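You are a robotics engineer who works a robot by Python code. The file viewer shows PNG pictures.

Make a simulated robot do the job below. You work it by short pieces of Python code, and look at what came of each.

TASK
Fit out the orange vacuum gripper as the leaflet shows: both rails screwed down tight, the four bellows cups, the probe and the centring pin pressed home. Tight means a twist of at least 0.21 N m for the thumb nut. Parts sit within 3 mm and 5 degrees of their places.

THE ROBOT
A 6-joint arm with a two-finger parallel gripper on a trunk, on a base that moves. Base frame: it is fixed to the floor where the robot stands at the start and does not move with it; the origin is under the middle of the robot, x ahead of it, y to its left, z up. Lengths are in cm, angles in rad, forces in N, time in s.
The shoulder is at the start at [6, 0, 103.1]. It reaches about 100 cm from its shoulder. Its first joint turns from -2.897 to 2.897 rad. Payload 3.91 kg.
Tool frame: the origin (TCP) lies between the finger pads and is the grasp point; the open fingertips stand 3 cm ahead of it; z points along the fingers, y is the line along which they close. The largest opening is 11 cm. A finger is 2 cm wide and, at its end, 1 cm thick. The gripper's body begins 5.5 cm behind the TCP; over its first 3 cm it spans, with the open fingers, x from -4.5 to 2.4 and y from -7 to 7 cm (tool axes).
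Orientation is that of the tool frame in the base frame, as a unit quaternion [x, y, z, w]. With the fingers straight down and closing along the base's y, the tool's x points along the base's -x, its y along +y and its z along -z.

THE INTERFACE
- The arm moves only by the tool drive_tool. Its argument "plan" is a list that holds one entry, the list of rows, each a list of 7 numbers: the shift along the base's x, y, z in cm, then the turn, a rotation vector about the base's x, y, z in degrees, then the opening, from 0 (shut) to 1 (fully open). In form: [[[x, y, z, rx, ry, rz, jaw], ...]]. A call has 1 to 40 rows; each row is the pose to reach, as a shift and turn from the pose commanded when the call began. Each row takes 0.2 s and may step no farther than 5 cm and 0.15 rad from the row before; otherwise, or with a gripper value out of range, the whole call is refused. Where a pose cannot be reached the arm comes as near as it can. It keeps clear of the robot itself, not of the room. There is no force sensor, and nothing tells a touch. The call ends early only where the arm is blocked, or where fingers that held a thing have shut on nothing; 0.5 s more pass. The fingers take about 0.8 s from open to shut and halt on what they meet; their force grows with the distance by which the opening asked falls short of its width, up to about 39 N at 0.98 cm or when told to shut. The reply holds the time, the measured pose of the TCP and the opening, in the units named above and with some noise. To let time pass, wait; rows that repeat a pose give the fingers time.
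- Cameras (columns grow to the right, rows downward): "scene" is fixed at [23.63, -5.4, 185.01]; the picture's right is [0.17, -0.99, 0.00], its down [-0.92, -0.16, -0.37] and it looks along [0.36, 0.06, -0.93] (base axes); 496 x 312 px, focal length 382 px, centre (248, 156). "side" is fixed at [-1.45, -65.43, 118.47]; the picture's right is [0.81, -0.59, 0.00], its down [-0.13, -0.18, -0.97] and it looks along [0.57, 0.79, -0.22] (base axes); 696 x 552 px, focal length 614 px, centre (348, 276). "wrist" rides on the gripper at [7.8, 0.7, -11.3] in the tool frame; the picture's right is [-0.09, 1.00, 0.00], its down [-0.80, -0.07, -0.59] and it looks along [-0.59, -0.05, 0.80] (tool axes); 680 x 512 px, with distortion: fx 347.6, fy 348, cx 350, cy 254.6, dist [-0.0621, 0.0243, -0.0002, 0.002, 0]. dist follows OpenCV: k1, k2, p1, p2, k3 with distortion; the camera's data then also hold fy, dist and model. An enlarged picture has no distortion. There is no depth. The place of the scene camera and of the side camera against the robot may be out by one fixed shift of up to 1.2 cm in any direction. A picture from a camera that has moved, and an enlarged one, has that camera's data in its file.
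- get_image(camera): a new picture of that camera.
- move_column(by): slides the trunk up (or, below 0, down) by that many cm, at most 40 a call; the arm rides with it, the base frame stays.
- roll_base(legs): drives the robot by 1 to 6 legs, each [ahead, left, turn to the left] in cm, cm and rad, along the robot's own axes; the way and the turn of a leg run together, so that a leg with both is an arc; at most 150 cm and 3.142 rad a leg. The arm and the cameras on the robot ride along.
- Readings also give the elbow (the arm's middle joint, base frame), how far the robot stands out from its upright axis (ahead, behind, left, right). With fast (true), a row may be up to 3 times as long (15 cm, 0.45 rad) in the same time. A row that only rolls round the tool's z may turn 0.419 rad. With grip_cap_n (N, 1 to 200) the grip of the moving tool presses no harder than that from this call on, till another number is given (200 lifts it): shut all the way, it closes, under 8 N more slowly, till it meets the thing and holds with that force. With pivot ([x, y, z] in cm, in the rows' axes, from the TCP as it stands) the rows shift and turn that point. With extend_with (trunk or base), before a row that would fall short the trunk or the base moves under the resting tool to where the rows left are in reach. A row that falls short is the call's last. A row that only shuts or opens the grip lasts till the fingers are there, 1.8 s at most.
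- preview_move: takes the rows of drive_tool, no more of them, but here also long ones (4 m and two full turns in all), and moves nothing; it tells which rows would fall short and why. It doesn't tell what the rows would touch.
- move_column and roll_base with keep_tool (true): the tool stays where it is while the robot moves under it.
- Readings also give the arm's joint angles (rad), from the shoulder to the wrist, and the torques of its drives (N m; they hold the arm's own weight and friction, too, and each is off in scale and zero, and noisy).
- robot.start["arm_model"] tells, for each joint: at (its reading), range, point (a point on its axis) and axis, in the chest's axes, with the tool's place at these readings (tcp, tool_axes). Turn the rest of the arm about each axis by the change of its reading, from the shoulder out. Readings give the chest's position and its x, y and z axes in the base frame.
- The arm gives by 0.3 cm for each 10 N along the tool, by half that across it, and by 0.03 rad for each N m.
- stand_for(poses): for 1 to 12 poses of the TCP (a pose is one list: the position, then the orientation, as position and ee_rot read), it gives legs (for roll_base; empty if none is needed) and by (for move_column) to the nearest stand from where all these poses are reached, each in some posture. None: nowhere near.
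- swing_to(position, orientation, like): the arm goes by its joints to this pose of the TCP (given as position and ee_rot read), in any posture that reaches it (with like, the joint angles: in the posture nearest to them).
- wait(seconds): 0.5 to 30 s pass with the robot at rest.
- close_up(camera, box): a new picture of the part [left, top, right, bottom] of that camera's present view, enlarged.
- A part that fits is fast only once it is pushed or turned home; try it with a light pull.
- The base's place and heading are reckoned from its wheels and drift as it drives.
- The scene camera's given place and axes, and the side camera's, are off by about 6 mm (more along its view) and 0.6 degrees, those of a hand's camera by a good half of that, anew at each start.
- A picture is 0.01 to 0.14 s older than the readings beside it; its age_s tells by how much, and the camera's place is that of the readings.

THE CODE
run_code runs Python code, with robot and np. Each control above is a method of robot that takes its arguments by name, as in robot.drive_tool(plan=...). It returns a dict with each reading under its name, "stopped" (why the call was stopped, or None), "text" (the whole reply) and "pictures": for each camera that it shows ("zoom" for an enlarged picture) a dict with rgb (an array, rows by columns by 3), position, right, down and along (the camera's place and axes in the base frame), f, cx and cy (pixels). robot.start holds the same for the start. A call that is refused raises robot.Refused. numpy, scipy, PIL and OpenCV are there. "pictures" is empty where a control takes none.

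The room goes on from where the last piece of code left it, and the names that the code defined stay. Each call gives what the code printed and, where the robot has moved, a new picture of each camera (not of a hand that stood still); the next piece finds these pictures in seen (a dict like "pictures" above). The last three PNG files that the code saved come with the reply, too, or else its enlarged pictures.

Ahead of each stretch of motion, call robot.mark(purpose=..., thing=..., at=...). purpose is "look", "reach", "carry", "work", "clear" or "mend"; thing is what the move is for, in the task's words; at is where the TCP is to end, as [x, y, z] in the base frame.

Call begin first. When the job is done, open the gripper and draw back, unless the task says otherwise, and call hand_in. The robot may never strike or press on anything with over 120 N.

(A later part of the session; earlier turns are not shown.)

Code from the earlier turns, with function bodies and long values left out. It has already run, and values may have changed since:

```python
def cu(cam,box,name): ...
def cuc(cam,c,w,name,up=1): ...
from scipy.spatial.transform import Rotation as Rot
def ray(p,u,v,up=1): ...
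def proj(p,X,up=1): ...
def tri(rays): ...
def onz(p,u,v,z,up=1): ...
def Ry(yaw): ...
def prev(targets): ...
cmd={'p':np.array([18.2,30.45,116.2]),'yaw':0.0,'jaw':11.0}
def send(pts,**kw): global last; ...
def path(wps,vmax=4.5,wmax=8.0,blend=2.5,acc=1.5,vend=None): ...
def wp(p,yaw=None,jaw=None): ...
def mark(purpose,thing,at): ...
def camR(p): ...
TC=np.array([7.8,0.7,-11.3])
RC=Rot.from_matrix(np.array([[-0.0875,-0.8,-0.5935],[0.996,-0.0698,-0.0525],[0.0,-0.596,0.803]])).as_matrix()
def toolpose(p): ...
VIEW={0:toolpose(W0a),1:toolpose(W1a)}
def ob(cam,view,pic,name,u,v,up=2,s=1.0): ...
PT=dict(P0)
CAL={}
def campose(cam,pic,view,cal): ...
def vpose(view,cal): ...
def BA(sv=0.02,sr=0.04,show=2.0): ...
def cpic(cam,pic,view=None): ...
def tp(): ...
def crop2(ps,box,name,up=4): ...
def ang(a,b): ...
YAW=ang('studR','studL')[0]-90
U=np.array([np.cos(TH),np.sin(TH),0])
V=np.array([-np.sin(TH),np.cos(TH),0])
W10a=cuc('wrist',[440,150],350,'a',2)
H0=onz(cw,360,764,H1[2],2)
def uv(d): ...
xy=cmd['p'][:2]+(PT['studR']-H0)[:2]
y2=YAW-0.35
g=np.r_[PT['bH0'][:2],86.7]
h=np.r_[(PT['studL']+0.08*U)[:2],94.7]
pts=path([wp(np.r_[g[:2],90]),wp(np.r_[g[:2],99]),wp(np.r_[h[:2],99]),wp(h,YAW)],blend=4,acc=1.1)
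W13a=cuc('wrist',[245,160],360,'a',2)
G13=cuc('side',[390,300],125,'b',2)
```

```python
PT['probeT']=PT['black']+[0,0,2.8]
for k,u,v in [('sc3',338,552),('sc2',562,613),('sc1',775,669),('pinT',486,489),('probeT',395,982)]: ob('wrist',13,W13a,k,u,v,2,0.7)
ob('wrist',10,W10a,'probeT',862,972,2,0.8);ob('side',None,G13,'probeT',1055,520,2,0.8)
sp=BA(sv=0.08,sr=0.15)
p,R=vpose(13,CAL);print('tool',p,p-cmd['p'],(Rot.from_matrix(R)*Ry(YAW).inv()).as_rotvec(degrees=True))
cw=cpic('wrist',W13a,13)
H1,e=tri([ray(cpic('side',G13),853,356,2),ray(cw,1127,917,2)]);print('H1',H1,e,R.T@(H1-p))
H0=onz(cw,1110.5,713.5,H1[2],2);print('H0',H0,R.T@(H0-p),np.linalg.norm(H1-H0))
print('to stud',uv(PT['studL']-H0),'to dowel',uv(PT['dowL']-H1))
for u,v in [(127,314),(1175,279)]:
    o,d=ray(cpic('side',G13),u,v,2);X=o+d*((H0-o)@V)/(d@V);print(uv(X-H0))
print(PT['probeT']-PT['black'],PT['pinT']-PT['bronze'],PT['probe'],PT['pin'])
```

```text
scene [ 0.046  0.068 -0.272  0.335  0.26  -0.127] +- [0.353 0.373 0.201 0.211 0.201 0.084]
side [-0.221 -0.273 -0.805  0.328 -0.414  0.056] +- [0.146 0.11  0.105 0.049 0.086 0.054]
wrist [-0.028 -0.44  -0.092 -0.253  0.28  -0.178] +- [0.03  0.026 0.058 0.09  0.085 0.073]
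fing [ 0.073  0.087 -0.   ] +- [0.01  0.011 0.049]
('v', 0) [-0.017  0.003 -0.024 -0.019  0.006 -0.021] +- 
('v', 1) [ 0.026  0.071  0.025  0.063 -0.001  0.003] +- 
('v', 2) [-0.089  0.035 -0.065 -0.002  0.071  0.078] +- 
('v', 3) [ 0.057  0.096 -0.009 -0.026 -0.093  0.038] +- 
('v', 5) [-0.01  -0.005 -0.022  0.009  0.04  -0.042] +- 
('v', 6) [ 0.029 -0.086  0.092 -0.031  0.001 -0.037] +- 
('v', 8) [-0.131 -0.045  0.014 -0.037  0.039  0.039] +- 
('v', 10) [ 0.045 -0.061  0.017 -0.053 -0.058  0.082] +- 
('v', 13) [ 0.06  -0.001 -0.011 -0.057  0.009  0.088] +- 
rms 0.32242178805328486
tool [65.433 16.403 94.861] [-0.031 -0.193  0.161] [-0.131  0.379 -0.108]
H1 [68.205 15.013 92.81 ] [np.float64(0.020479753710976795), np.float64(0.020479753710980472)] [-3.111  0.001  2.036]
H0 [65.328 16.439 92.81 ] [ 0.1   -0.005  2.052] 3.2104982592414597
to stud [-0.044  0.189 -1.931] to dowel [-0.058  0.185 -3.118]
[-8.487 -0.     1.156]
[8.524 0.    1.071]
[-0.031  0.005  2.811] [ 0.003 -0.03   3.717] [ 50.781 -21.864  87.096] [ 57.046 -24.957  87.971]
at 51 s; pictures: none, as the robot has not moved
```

```python
xy=cmd['p'][:2]+(PT['studL']-H0)[:2]*0.9
r=send([wp(np.r_[xy,z]) for z in (94.45,94.15,93.85,93.5)]);t=tp()
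if t[0][2]-93.5<0.3:
    r=send([wp(np.r_[xy,z]) for z in (93.1,92.7,92.2,91.7,91.35,91.15)]);t=tp()
G14=cuc('side',[390,300],125,'b',2)
```

```text
t 51.7 n 4 cmd [ 65.504  16.766  93.5   -26.343   0.   ] err [ 0.006  0.004 -0.08 ] [-0.256  0.413 -0.256] open 2.53 stopped None
   q [-0.38, 0.906, 0.0, 1.093, -0.002, 1.147, 0.845] tau [-0.48, -28.48, 0.41, -8.41, -0.9, -0.07, 0.01]
   tool [65.574 16.678 93.361] d [ 0.07  -0.088 -0.139] [-0.223  0.392 -0.253]
t 53.1 n 6 cmd [ 65.504  16.766  91.15  -26.343   0.   ] err [0.016 0.004 0.28 ] [-0.171  0.275 -0.368] open 2.53 stopped None
   q [-0.38, 0.934, 0.0, 1.107, -0.002, 1.103, 0.845] tau [-1.05, -24.58, 0.35, -7.78, -0.31, -0.04, -0.16]
   tool [65.45  16.755 91.375] d [-0.054 -0.01   0.225] [-0.121  0.202 -0.277]
b (552, 696, 3) f 3417.1 114.3 142.5
at 53 s; pictures: scene, wrist, side, b.png
```

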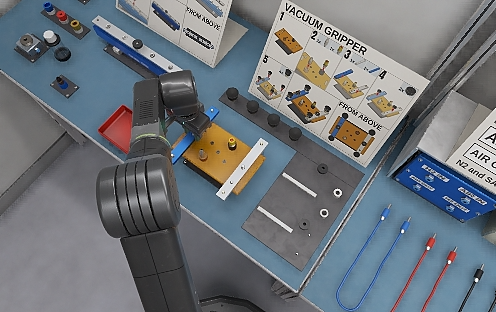

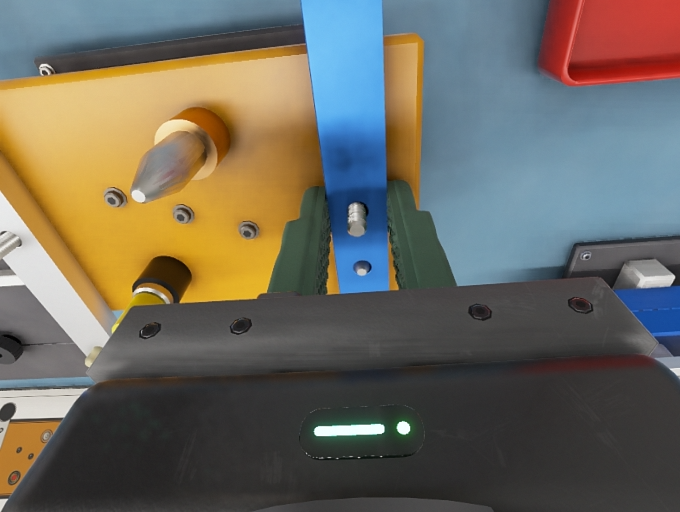

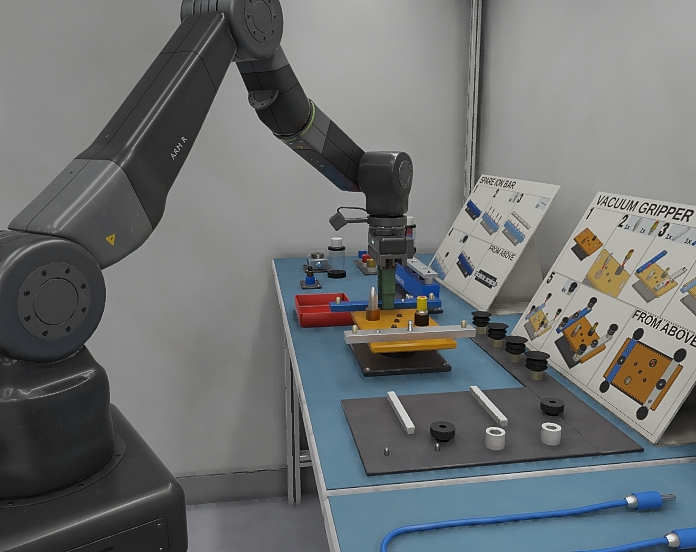

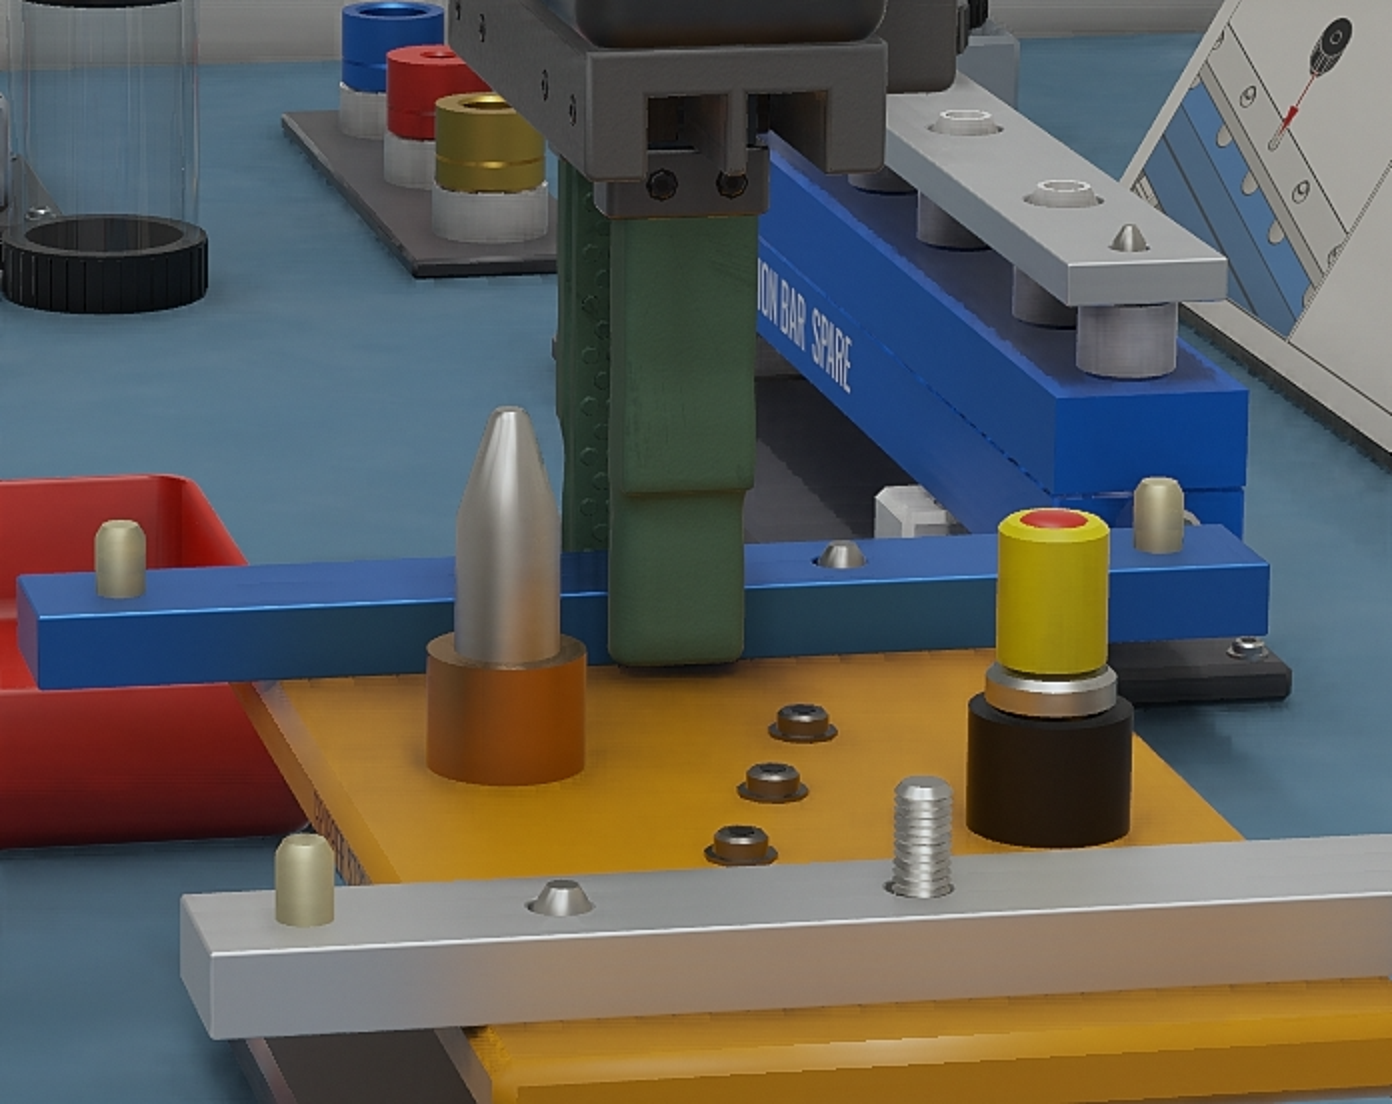

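```python
mark('clear','blue rail',np.r_[xy,99])
r=send([wp(np.r_[xy,91.4],jaw=4.0)])
g=np.r_[PT['nut1'][:2]+[0,0.1],86.2]
yn=YAW+90
mark('reach','thumb nut',g)
pts=path([wp(np.r_[xy,94.5]),wp(np.r_[xy,100],YAW+5,4.2),wp(np.r_[g[:2],97.5],yn-12,4.6),wp(g+[0,0,2],yn,4.6),wp(g,yn,4.1)],blend=3.5,acc=1.2,wmax=8.4)
print(pts)
r=send(np.vstack([pts,wp(g,yn,0)]),grip_cap_n=20);tp()
W15=cuc('wrist',[357,200],180,'a',1)
G15=cuc('side',[440,420],116,'b',1)
```

```text
t 53.7 n 1 cmd [ 65.504  16.766  91.4   -26.343   4.   ] err [ 0.136  0.234 -0.07 ] [-0.197  0.164  0.216] open 4.04 stopped None
   q [-0.38, 0.934, 0.0, 1.107, -0.002, 1.105, 0.838] tau [-0.64, -26.57, 0.4, -8.22, -0.75, 0.11, -0.01]
[[ 65.504  16.766  92.08  -26.343   4.   ]
 [ 65.504  16.766  93.892 -26.153   4.008]
 [ 65.504  16.766  96.836 -24.211   4.085]
 [ 64.57   15.067  99.698 -17.825   4.214]
 [ 62.597  11.479  99.608  -9.897   4.263]
 [ 60.583   7.817  99.337  -1.97    4.306]
 [ 58.57    4.156  99.065   5.958   4.35 ]
 [ 56.556   0.494  98.794  13.885   4.393]
 [ 54.542  -3.168  98.522  21.813   4.436]
 [ 52.529  -6.83   98.251  29.741   4.48 ]
 [ 50.515 -10.491  97.979  37.668   4.523]
 [ 48.505 -14.148  97.699  45.596   4.567]
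 [ 47.09  -16.72   95.684  53.519   4.597]
 [ 46.962 -16.953  91.636  59.222   4.6  ]
 [ 46.962 -16.953  88.692  62.657   4.529]
 [ 46.962 -16.953  86.88   63.657   4.27 ]
 [ 46.962 -16.953  86.2    63.657   4.1  ]]
t 58.9 n 18 cmd [ 46.962 -16.953  86.2    63.657   0.   ] err [-0.072  0.083  0.03 ] [0.037 0.158 0.099] open 2.8 stopped None
   q [0.243, 0.742, 0.0, 1.733, -0.002, 0.667, -1.356] tau [-1.03, -19.58, 0.41, -4.13, -0.47, -0.03, 0.06]
   tool [ 46.889 -17.069  86.198] d [-0.074 -0.116 -0.002] [-0.122  0.104  0.08 ]
a (513, 680, 3) f 1298.7 314.1 462.8
b (552, 696, 3) f 3684.5 -204.0 -588.0
at 59 s; pictures: scene, wrist, side, a.png, b.png
```

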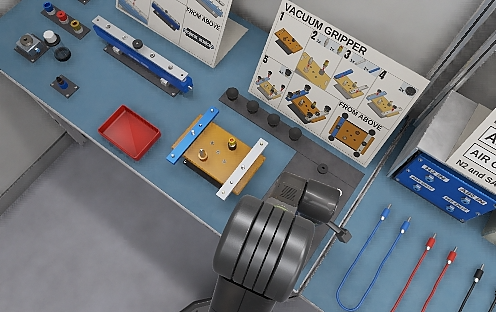

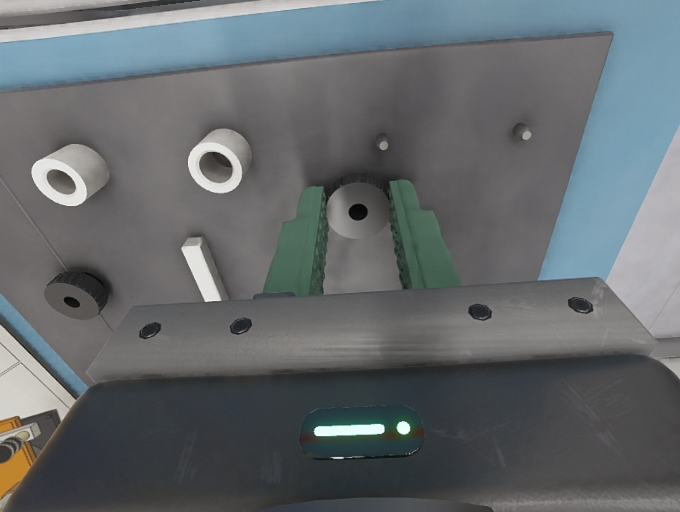

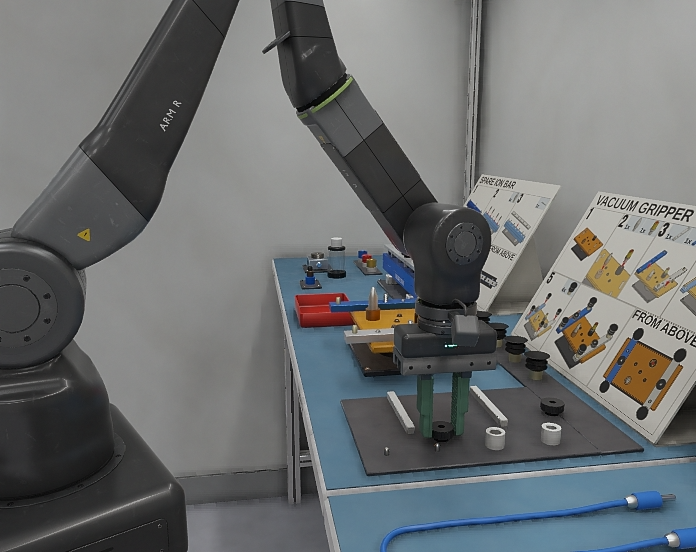

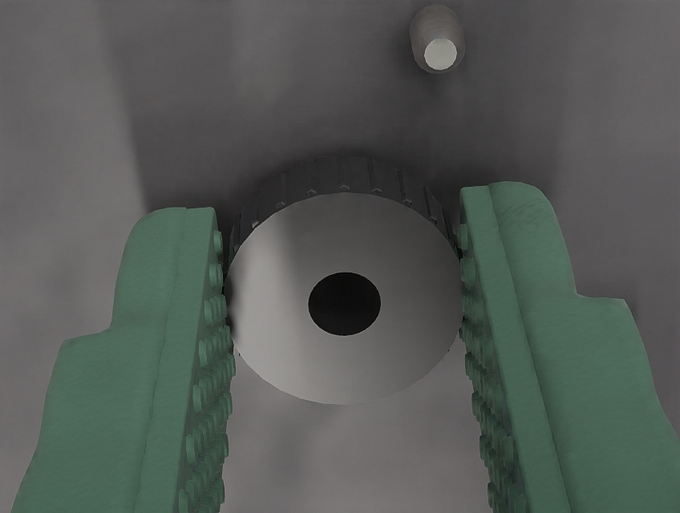

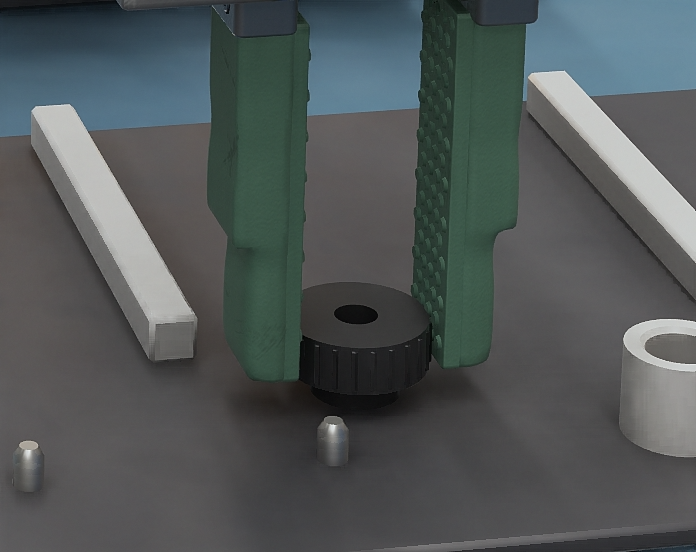

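```python
def tray(pic,u,v,up=1):
    e=CAL['wrist'];R=RC@Rot.from_rotvec(e[3:],degrees=True).as_matrix()
    d=R@np.array([(u/up-pic['cx'])/pic['f'],(v/up-pic['cy'])/pic['f'],1]);return TC+e[:3],d/np.linalg.norm(d)
def intool(pic,u,v,z,up=1):
    o,d=tray(pic,u,v,up);return o+d*(z-o[2])/d[2]
print('nut in tool',intool(W15,344.5,304,2.1))
h=np.r_[PT['studR'][:2]+[0,0.08],95.2]
mark('carry','thumb nut',np.r_[h[:2],94.5])
pts=path([wp(np.r_[g[:2],88]),wp(np.r_[g[:2],97.5],yn+28),wp(np.r_[h[:2],97.5],160),wp(h,170)],blend=4,acc=1.2,wmax=8.4)
r=send(pts)
W16a=cuc('wrist',[245,160],360,'a',2)
G16=cuc('side',[410,315],116,'b',2)
VIEW[16]=toolpose(W16a);print(VIEW[16][0]-cmd['p'])
for k in ['sc1','sc2','sc3','pinT','probeT','studR','dowR']: print(k,proj(cpic('wrist',W16a),PT[k],2))
print(r['text'])
```

```text
nut in tool [0.021 0.008 2.1  ]
t 62.7 n 17 cmd [ 57.836   1.48   95.2   170.      0.   ] err [-0.036  0.06  -0.12 ] [0.01  0.114 0.244] open 2.8 stopped None
   q [-0.155, 0.695, 0.0, 1.445, 0.003, 1.0, -2.817] tau [-0.69, -21.2, 0.35, -7.59, -0.85, 0.02, 0.02]
a (513, 680, 3) f 630.1 541.2 435.6
b (552, 696, 3) f 3684.5 -24.0 42.0
[ 0.099 -0.068  0.027]
sc1 [297.838 327.171]
sc2 [531.171 459.097]
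sc3 [738.793 576.113]
pinT [224.102 839.058]
probeT [591.587 300.907]
studR [1111.3    642.396]
dowR [1044.251  874.729]
time_s: 62.7
position: [57.8, 1.54, 95.08]
ee_rot: [0.996, -0.085, -0.001, 0.0]
opening: 2.8
joint angles: [-0.155, 0.695, 0.0, 1.445, 0.003, 1.0, -2.817]
joint torques: [-0.69, -21.2, 0.35, -7.59, -0.85, 0.02, 0.02]
elbow: [29.46, 3.7, 139.39]
joints allow a turn about the tool's z of: [5.76, -0.175]
trunk travel left (down, up): [-44.6, 9.4]
robot x, y, heading: [0.11, -0.14, -0.004]
stands out: [68.0, 28.0, 28.0, 28.0]
chest position: [0.06, -0.07, 103.24]
chest axes: [[1.0, 0.0, -0.0014], [0.0, 1.0, -0.0002], [0.0014, 0.0002, 1.0]]
at 63 s; pictures: scene, wrist, side, a.png, b.png
```

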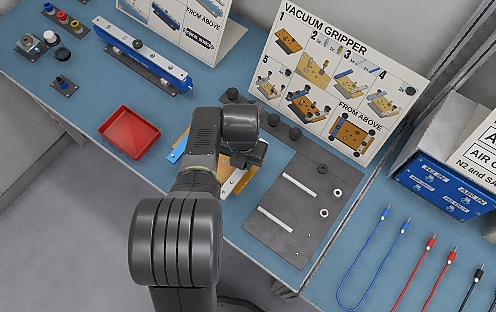

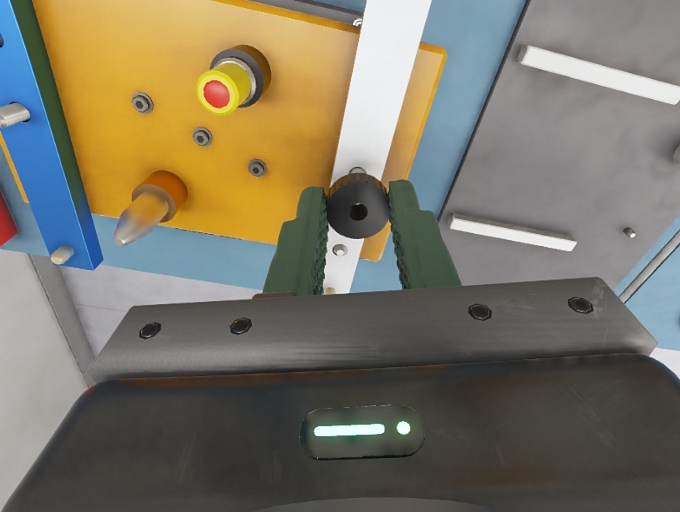

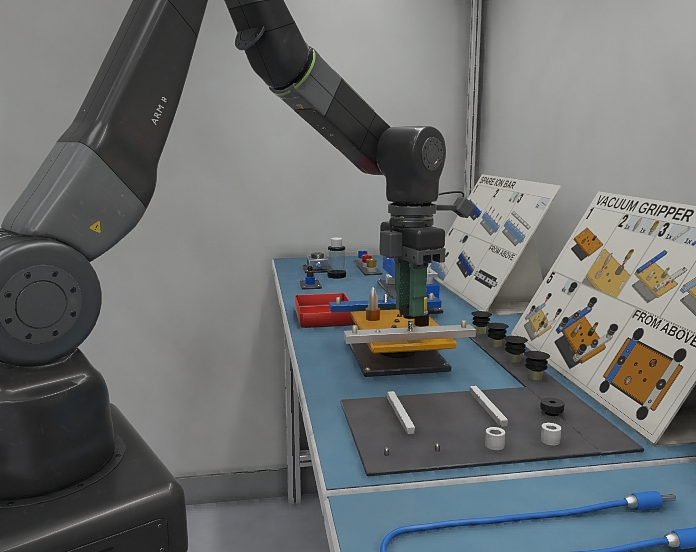

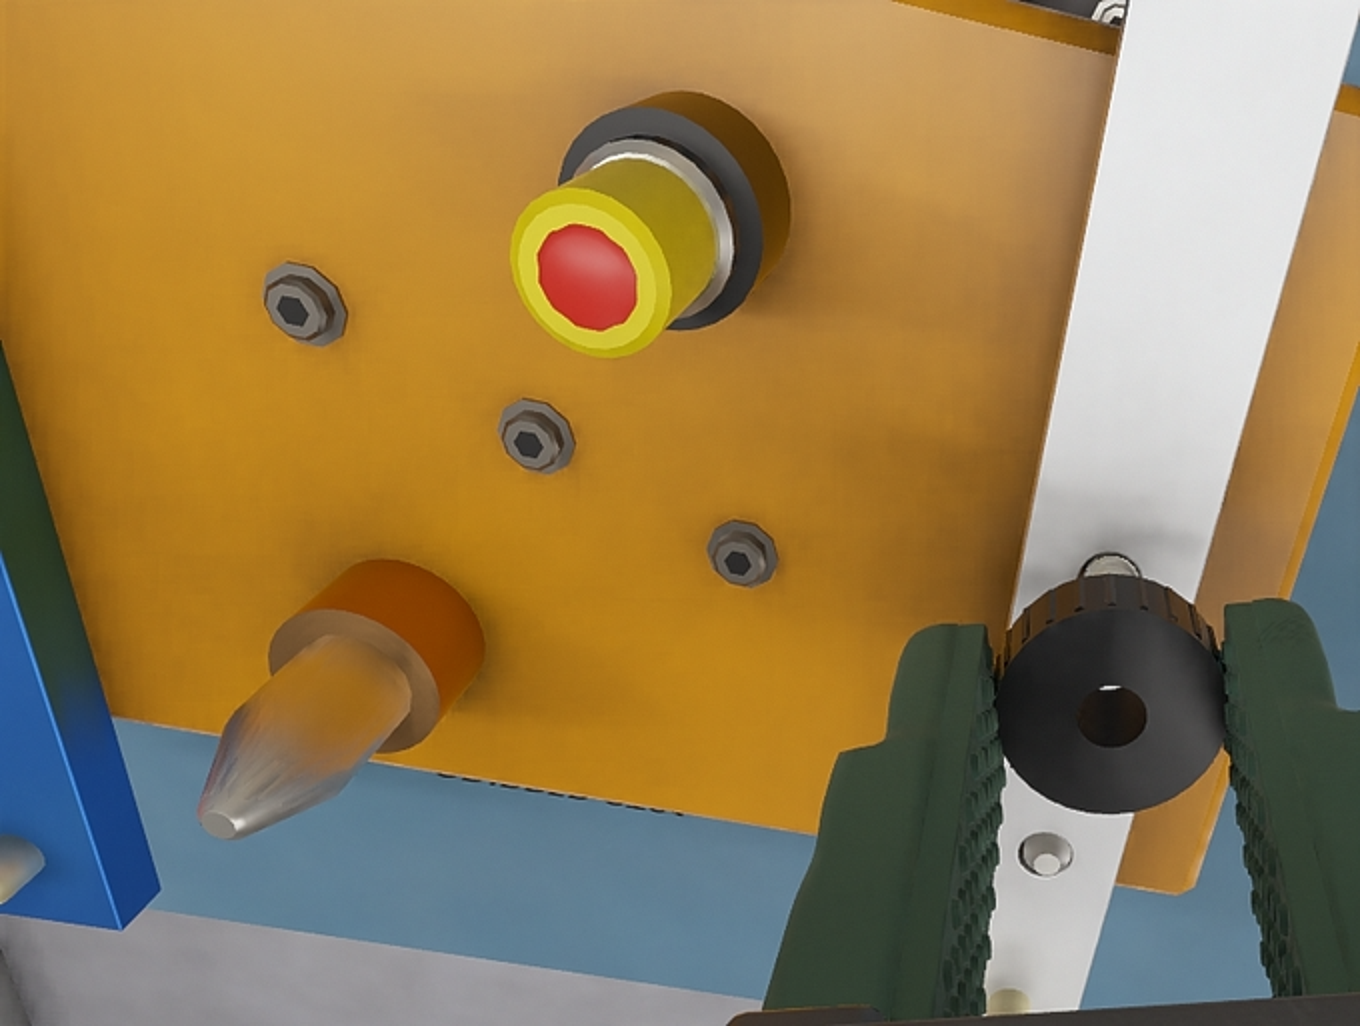

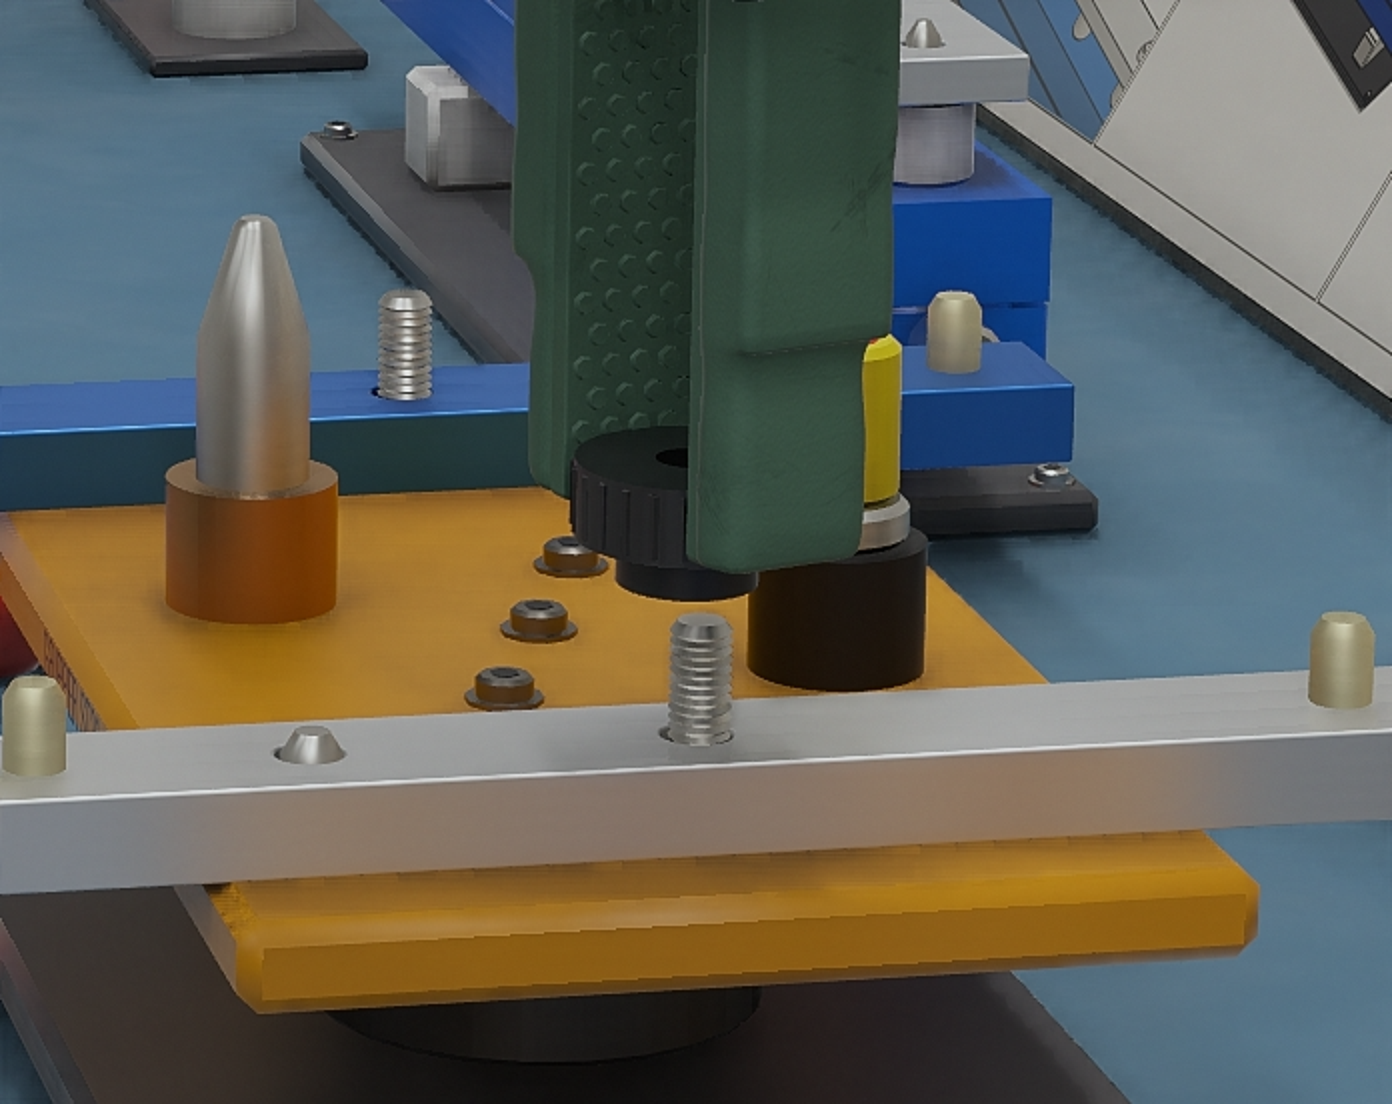

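```python
for k,u,v in [('sc1',292,311),('sc2',528,445),('sc3',737,563),('pinT',219,825),('probeT',588,277),('dowR',1046,864)]: ob('wrist',16,W16a,k,u,v,2,0.7)
sp=BA(sv=0.1,sr=0.2)
p,R=vpose(16,CAL);print('tool',p,p-cmd['p'],(Rot.from_matrix(R)*Ry(170).inv()).as_rotvec(degrees=True))
cw=cpic('wrist',W16a,16)
N,e=tri([ray(cpic('side',G16),689,457,2),ray(cw,1112,716,2)]);print('N',N,e,R.T@(N-p))
o,d=ray(cpic('side',G16),686,580,2);Nb=o+d*((N-o)@V)/(d@V);print('bottom',Nb,R.T@(Nb-p))
print('to stud',uv(PT['studR']-N),uv(PT['studR']-Nb),PT['studR'])
```

```text
scene [ 0.038  0.029 -0.251  0.349  0.249 -0.097] +- [0.355 0.374 0.214 0.212 0.201 0.093]
side [-0.253 -0.27  -0.814  0.332 -0.382  0.057] +- [0.16  0.126 0.109 0.05  0.094 0.056]
wrist [-0.038 -0.438 -0.091 -0.227  0.262 -0.143] +- [0.031 0.028 0.059 0.094 0.093 0.079]
fing [ 0.072  0.086 -0.   ] +- [0.01  0.011 0.049]
('v', 0) [ 0.001 -0.001 -0.031 -0.032  0.005 -0.044] +- 
('v', 1) [ 0.037  0.055  0.019  0.073 -0.001  0.012] +- 
('v', 2) [-0.081  0.022 -0.069 -0.003  0.088  0.09 ] +- 
('v', 3) [ 0.082  0.096 -0.003 -0.039 -0.115  0.048] +- 
('v', 5) [-0.003 -0.015 -0.026  0.013  0.052 -0.036] +- 
('v', 6) [ 0.054 -0.092  0.097 -0.039 -0.012 -0.029] +- 
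('v', 8) [-0.107 -0.058  0.013 -0.025  0.045  0.043] +- 
('v', 10) [ 0.06  -0.068  0.025 -0.055 -0.093  0.098] +- 
('v', 13) [ 0.092  0.005 -0.015 -0.112  0.022  0.132] +- 
('v', 16) [-0.17   0.062  0.012 -0.047  0.034 -0.043] +- 
rms 0.3152473008916326
tool [57.764  1.474 95.239] [-0.072 -0.007  0.039] [ 0.073 -0.025  0.15 ]
N [57.703  1.488 92.989] [np.float64(0.013299809766877455), np.float64(0.013299809766897132)] [-0.064 -0.001  2.249]
bottom [57.685  1.497 91.392] [-0.083 -0.004  3.847]
to stud [ 0.186 -0.017 -2.119] [ 0.206 -0.017 -0.521] [57.863  1.391 90.871]
at 63 s; pictures: none, as the robot has not moved
```

```python
xy=cmd['p'][:2]+(PT['studR']-(N+Nb)/2)[:2]
mark('work','thumb nut',np.r_[xy,93.2])
r=send([wp(np.r_[xy,z]) for z in (95.05,94.85,94.65,94.45,94.25)]);t=tp()
G17=cuc('side',[410,315],116,None);W17=cuc('wrist',[357,200],180,'a',1)
crop2([G16,G17],[250,190,450,400],'b',3)
```

```text
t 64.0 n 5 cmd [ 58.005   1.379  94.25  170.      0.   ] err [ 0.075  0.041 -0.02 ] [0.01  0.114 0.244] open 2.8 stopped None
   q [-0.152, 0.712, 0.0, 1.447, 0.003, 0.983, -2.819] tau [-0.41, -21.47, 0.47, -7.13, -0.76, -0.1, 0.01]
   tool [58.083  1.264 94.233] d [ 0.078 -0.115 -0.017] [0.076 0.003 0.191]
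None (552, 696, 3) f 3684.5 -24.0 42.0
a (513, 680, 3) f 1298.7 314.1 462.8
at 64 s; pictures: scene, wrist, side, a.png, b.png
```

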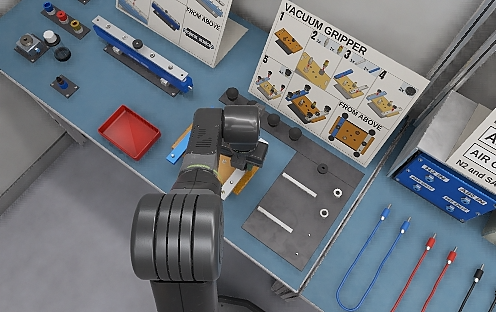

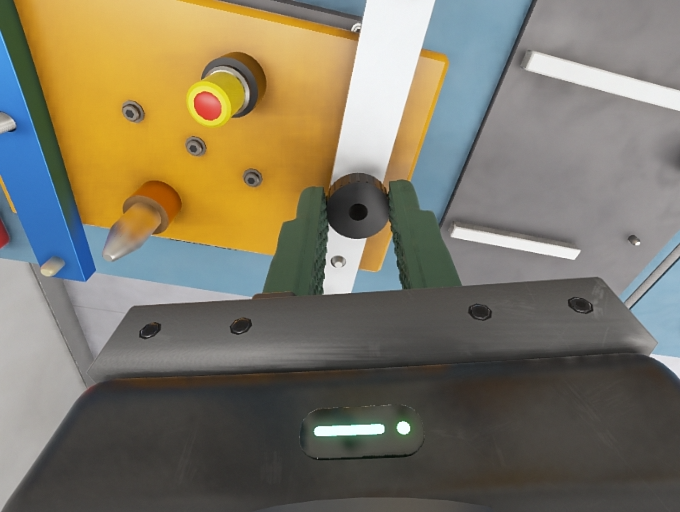

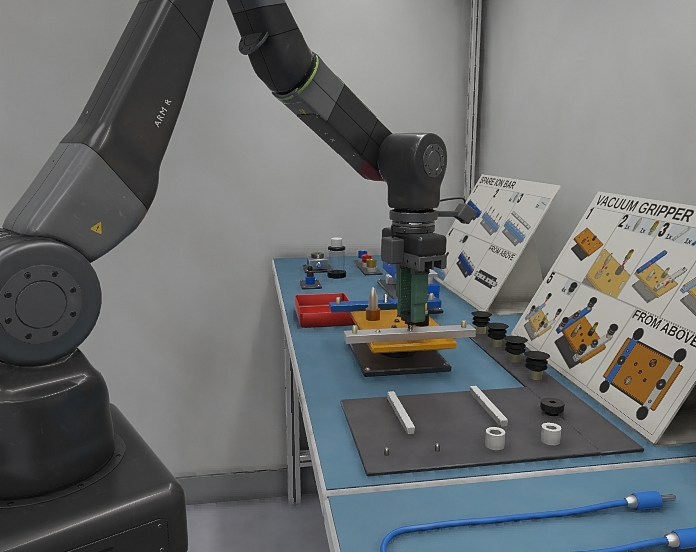

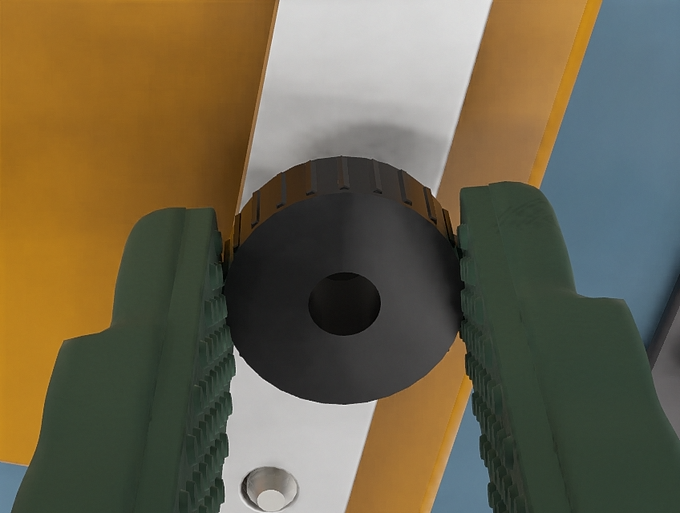

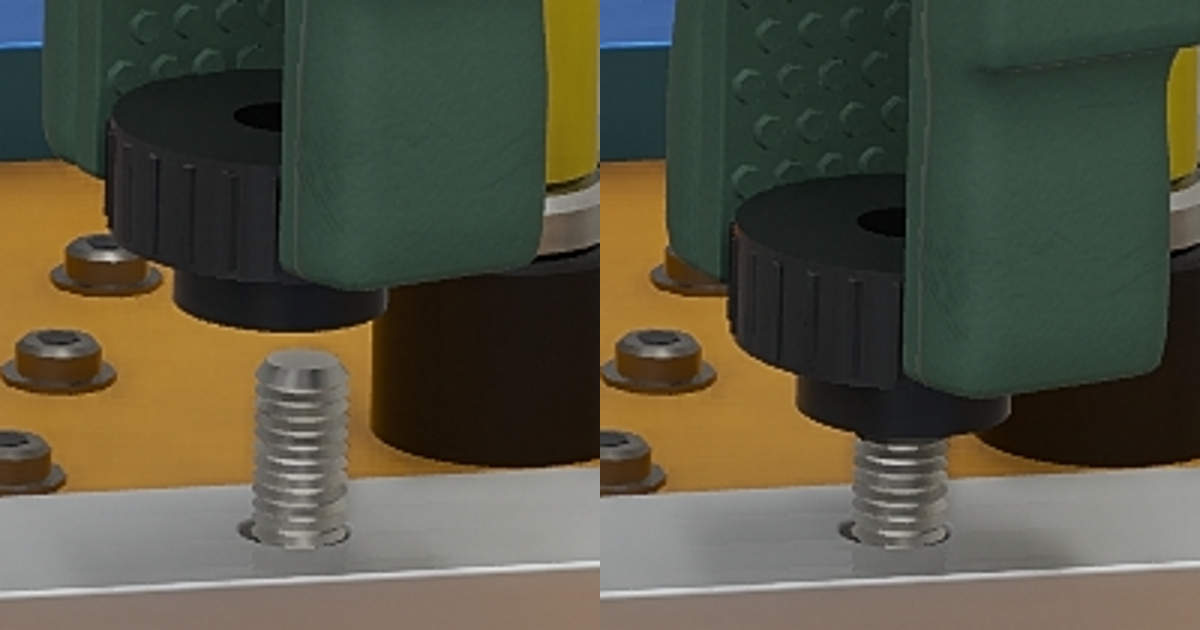

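```python
r=send([wp(np.r_[xy,z]) for z in (94.0,93.75)]);t=tp()
G18=cuc('side',[410,315],116,None);W18=cuc('wrist',[357,200],180,'a',1)
crop2([G17,G18],[250,190,450,400],'b',3)
```

```text
t 65.2 n 2 cmd [ 58.005   1.379  93.75  170.      0.   ] err [ 0.065  0.071 -0.04 ] [0.01  0.114 0.244] open 2.8 stopped None
   q [-0.152, 0.721, 0.0, 1.452, 0.003, 0.97, -2.819] tau [1.38, -22.1, 0.42, -7.68, -1.26, 0.09, -0.04]
   tool [57.959  1.453 93.747] d [-0.045  0.074 -0.003] [0.04  0.043 0.065]
None (552, 696, 3) f 3684.5 -24.0 42.0
a (513, 680, 3) f 1298.7 314.1 462.8
at 65 s; pictures: scene, wrist, side, a.png, b.png
```

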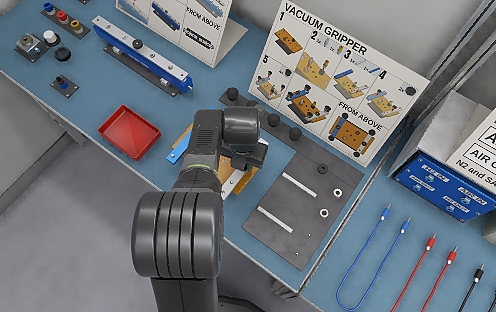

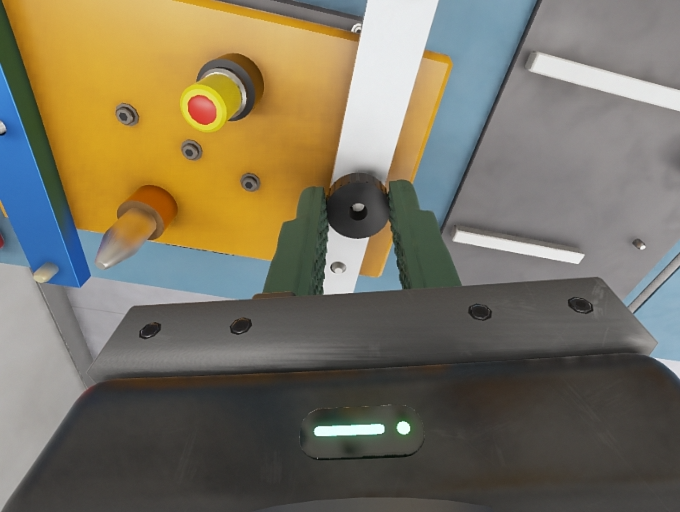

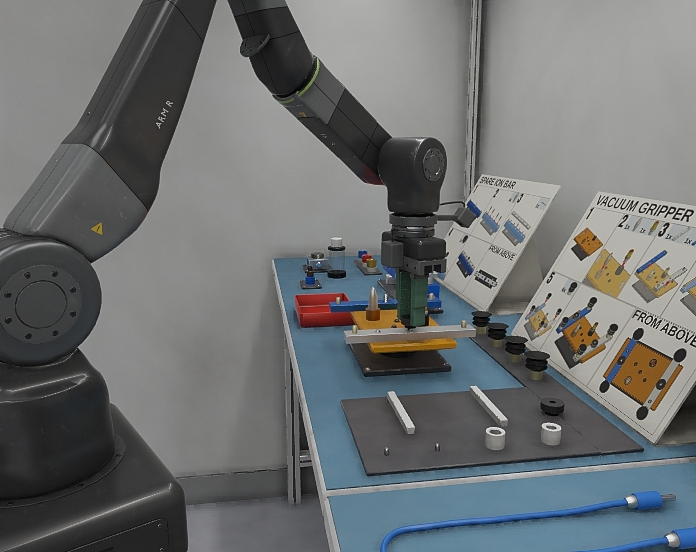

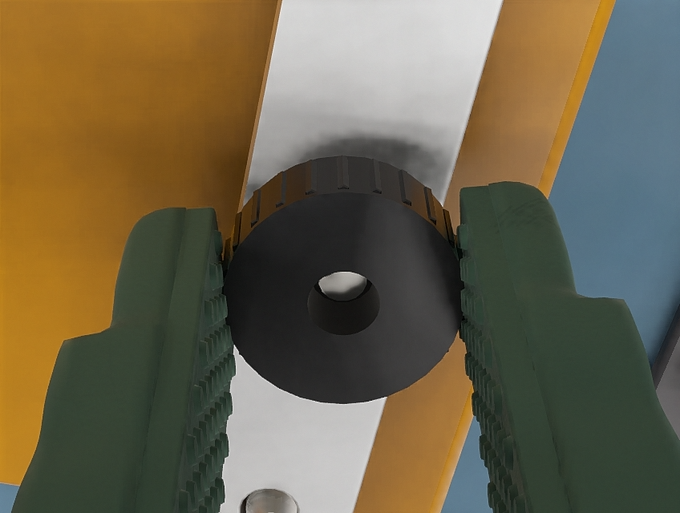

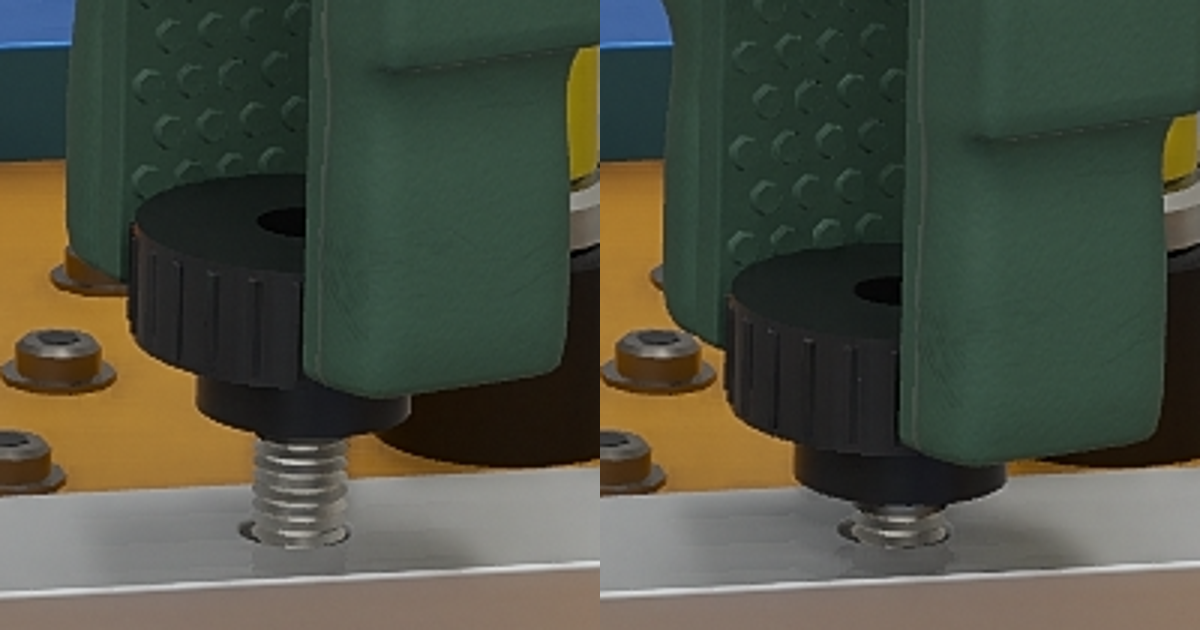

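```python
def roll(y1,z1=None,jaw=None,step=23.5):
    y0=cmd['yaw'];n=int(np.ceil(abs(y1-y0)/step));z0=cmd['p'][2];z1=z0 if z1 is None else z1
    return [wp(np.r_[cmd['p'][:2],z0+(z1-z0)*(i+1)/n],y0+(y1-y0)*(i+1)/n,jaw) for i in range(n)]
xy=xy+[-0.03,0.04]
rows=[wp(np.r_[xy,93.55],162)]+[wp(np.r_[xy,93.55],162-22*(i+1)) for i in range(7)]
r=send(rows);t=tp()
G19=cuc('side',[410,315],116,None);W19=cuc('wrist',[357,200],180,'a',1)
crop2([G18,G19],[250,190,450,400],'b',3)
```

```text
t 67.3 n 8 cmd [57.975  1.419 93.55   8.     0.   ] err [-0.135  0.001  0.07 ] [ 0.106  0.122 -0.204] open 2.8 stopped None
   q [-0.152, 0.721, 0.0, 1.452, 0.005, 0.967, 0.014] tau [0.98, -21.13, 0.34, -7.72, -1.2, -0.58, 0.05]
   tool [57.773  1.242 93.623] d [-0.202 -0.176  0.073] [ 0.195  0.206 -0.283]
None (552, 696, 3) f 3684.5 -24.0 42.0
a (513, 680, 3) f 1298.7 314.1 462.8
at 67 s; pictures: scene, wrist, side, a.png, b.png
```

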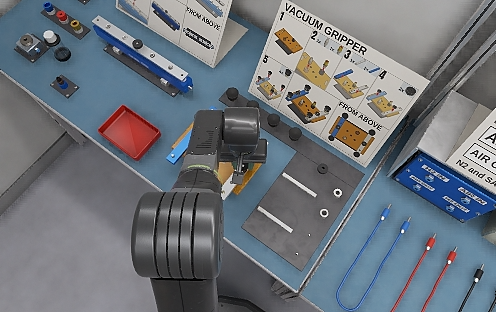

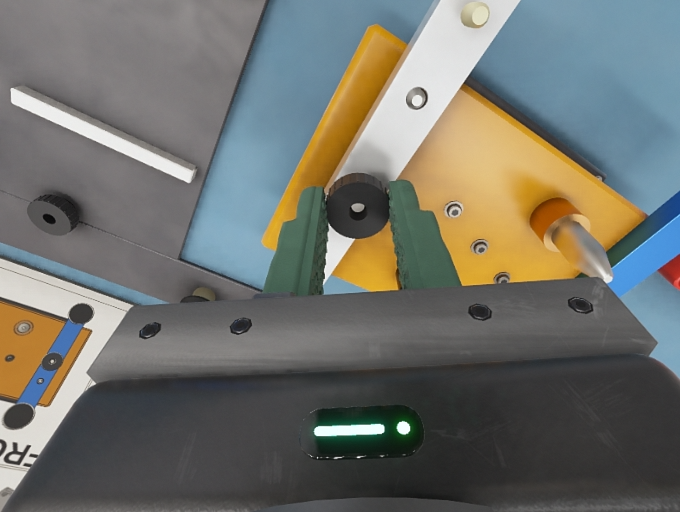

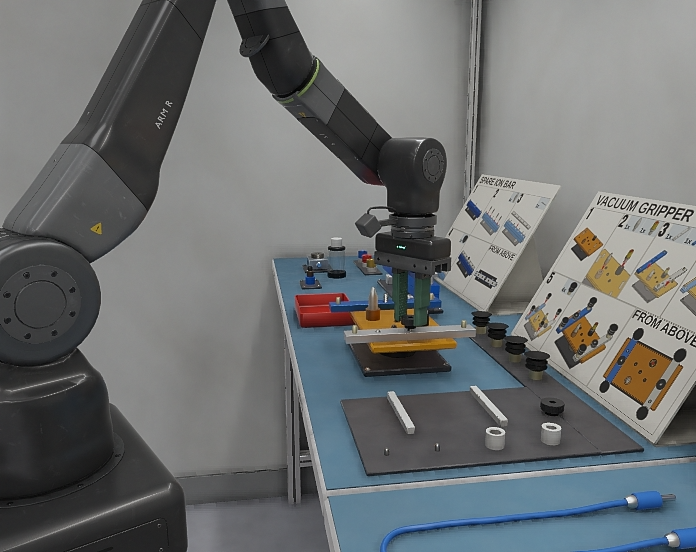

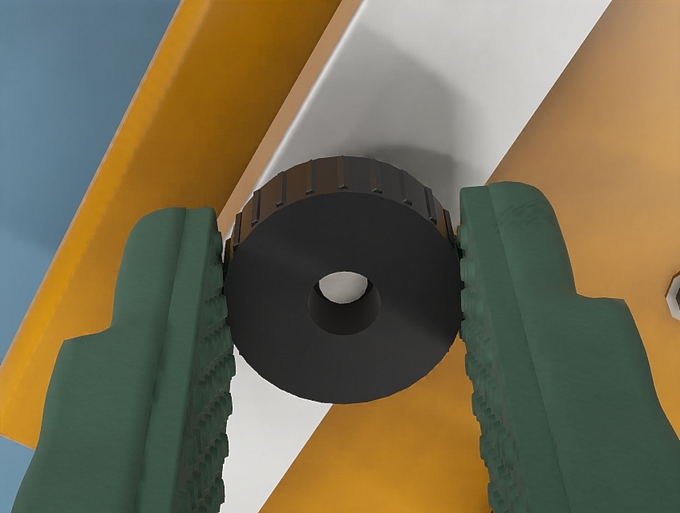

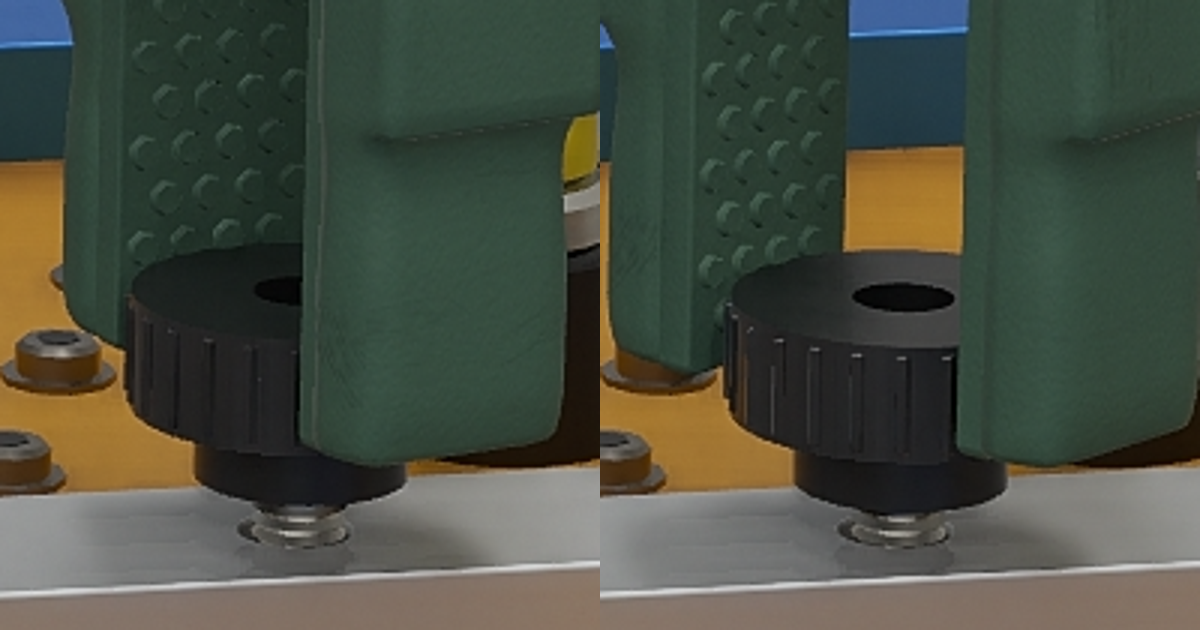

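```python
xy=np.array([57.90,1.45])
rows=[wp(np.r_[xy,93.5],0)]+[wp(np.r_[xy,93.5],-22.2*(i+1)) for i in range(7)]
r=send(rows);t=tp()
G20=cuc('side',[410,315],116,None)
rows=[wp(np.r_[xy,93.5],jaw=3.9)]+roll(172,jaw=3.9)
r=send(rows);t=tp()
G21=cuc('side',[410,315],116,None);W21=cuc('wrist',[357,200],180,'a',1)
crop2([G20,G21],[250,190,450,400],'b',3)
```

```text
t 69.3 n 8 cmd [  57.9     1.45   93.5  -155.4     0.  ] err [0.07 0.11 0.04] [ 0.248 -0.063 -0.002] open 2.8 stopped None
   q [-0.154, 0.721, 0.0, 1.456, 0.003, 0.962, 2.864] tau [-0.4, -22.01, 0.34, -7.28, -0.86, 0.02, 0.03]
   tool [58.079  1.4   93.505] d [ 0.179 -0.05   0.005] [ 0.216 -0.277 -0.061]
None (552, 696, 3) f 3684.5 -24.0 42.0
t 73.0 n 15 cmd [ 57.9    1.45  93.5  172.     3.9 ] err [-0.07  0.03 -0.02] [-0.    -0.     0.319] open 3.9 stopped None
   q [-0.155, 0.719, 0.0, 1.459, -0.002, 0.962, -2.85] tau [-0.7, -21.73, 0.33, -7.4, -0.81, -0.05, 0.07]
   tool [57.892  1.4   93.637] d [-0.008 -0.05   0.137] [-0.14  -0.142  0.308]
None (552, 696, 3) f 3684.5 -24.0 42.0
a (513, 680, 3) f 1298.7 314.1 462.8
at 73 s; pictures: scene, wrist, side, a.png, b.png
```

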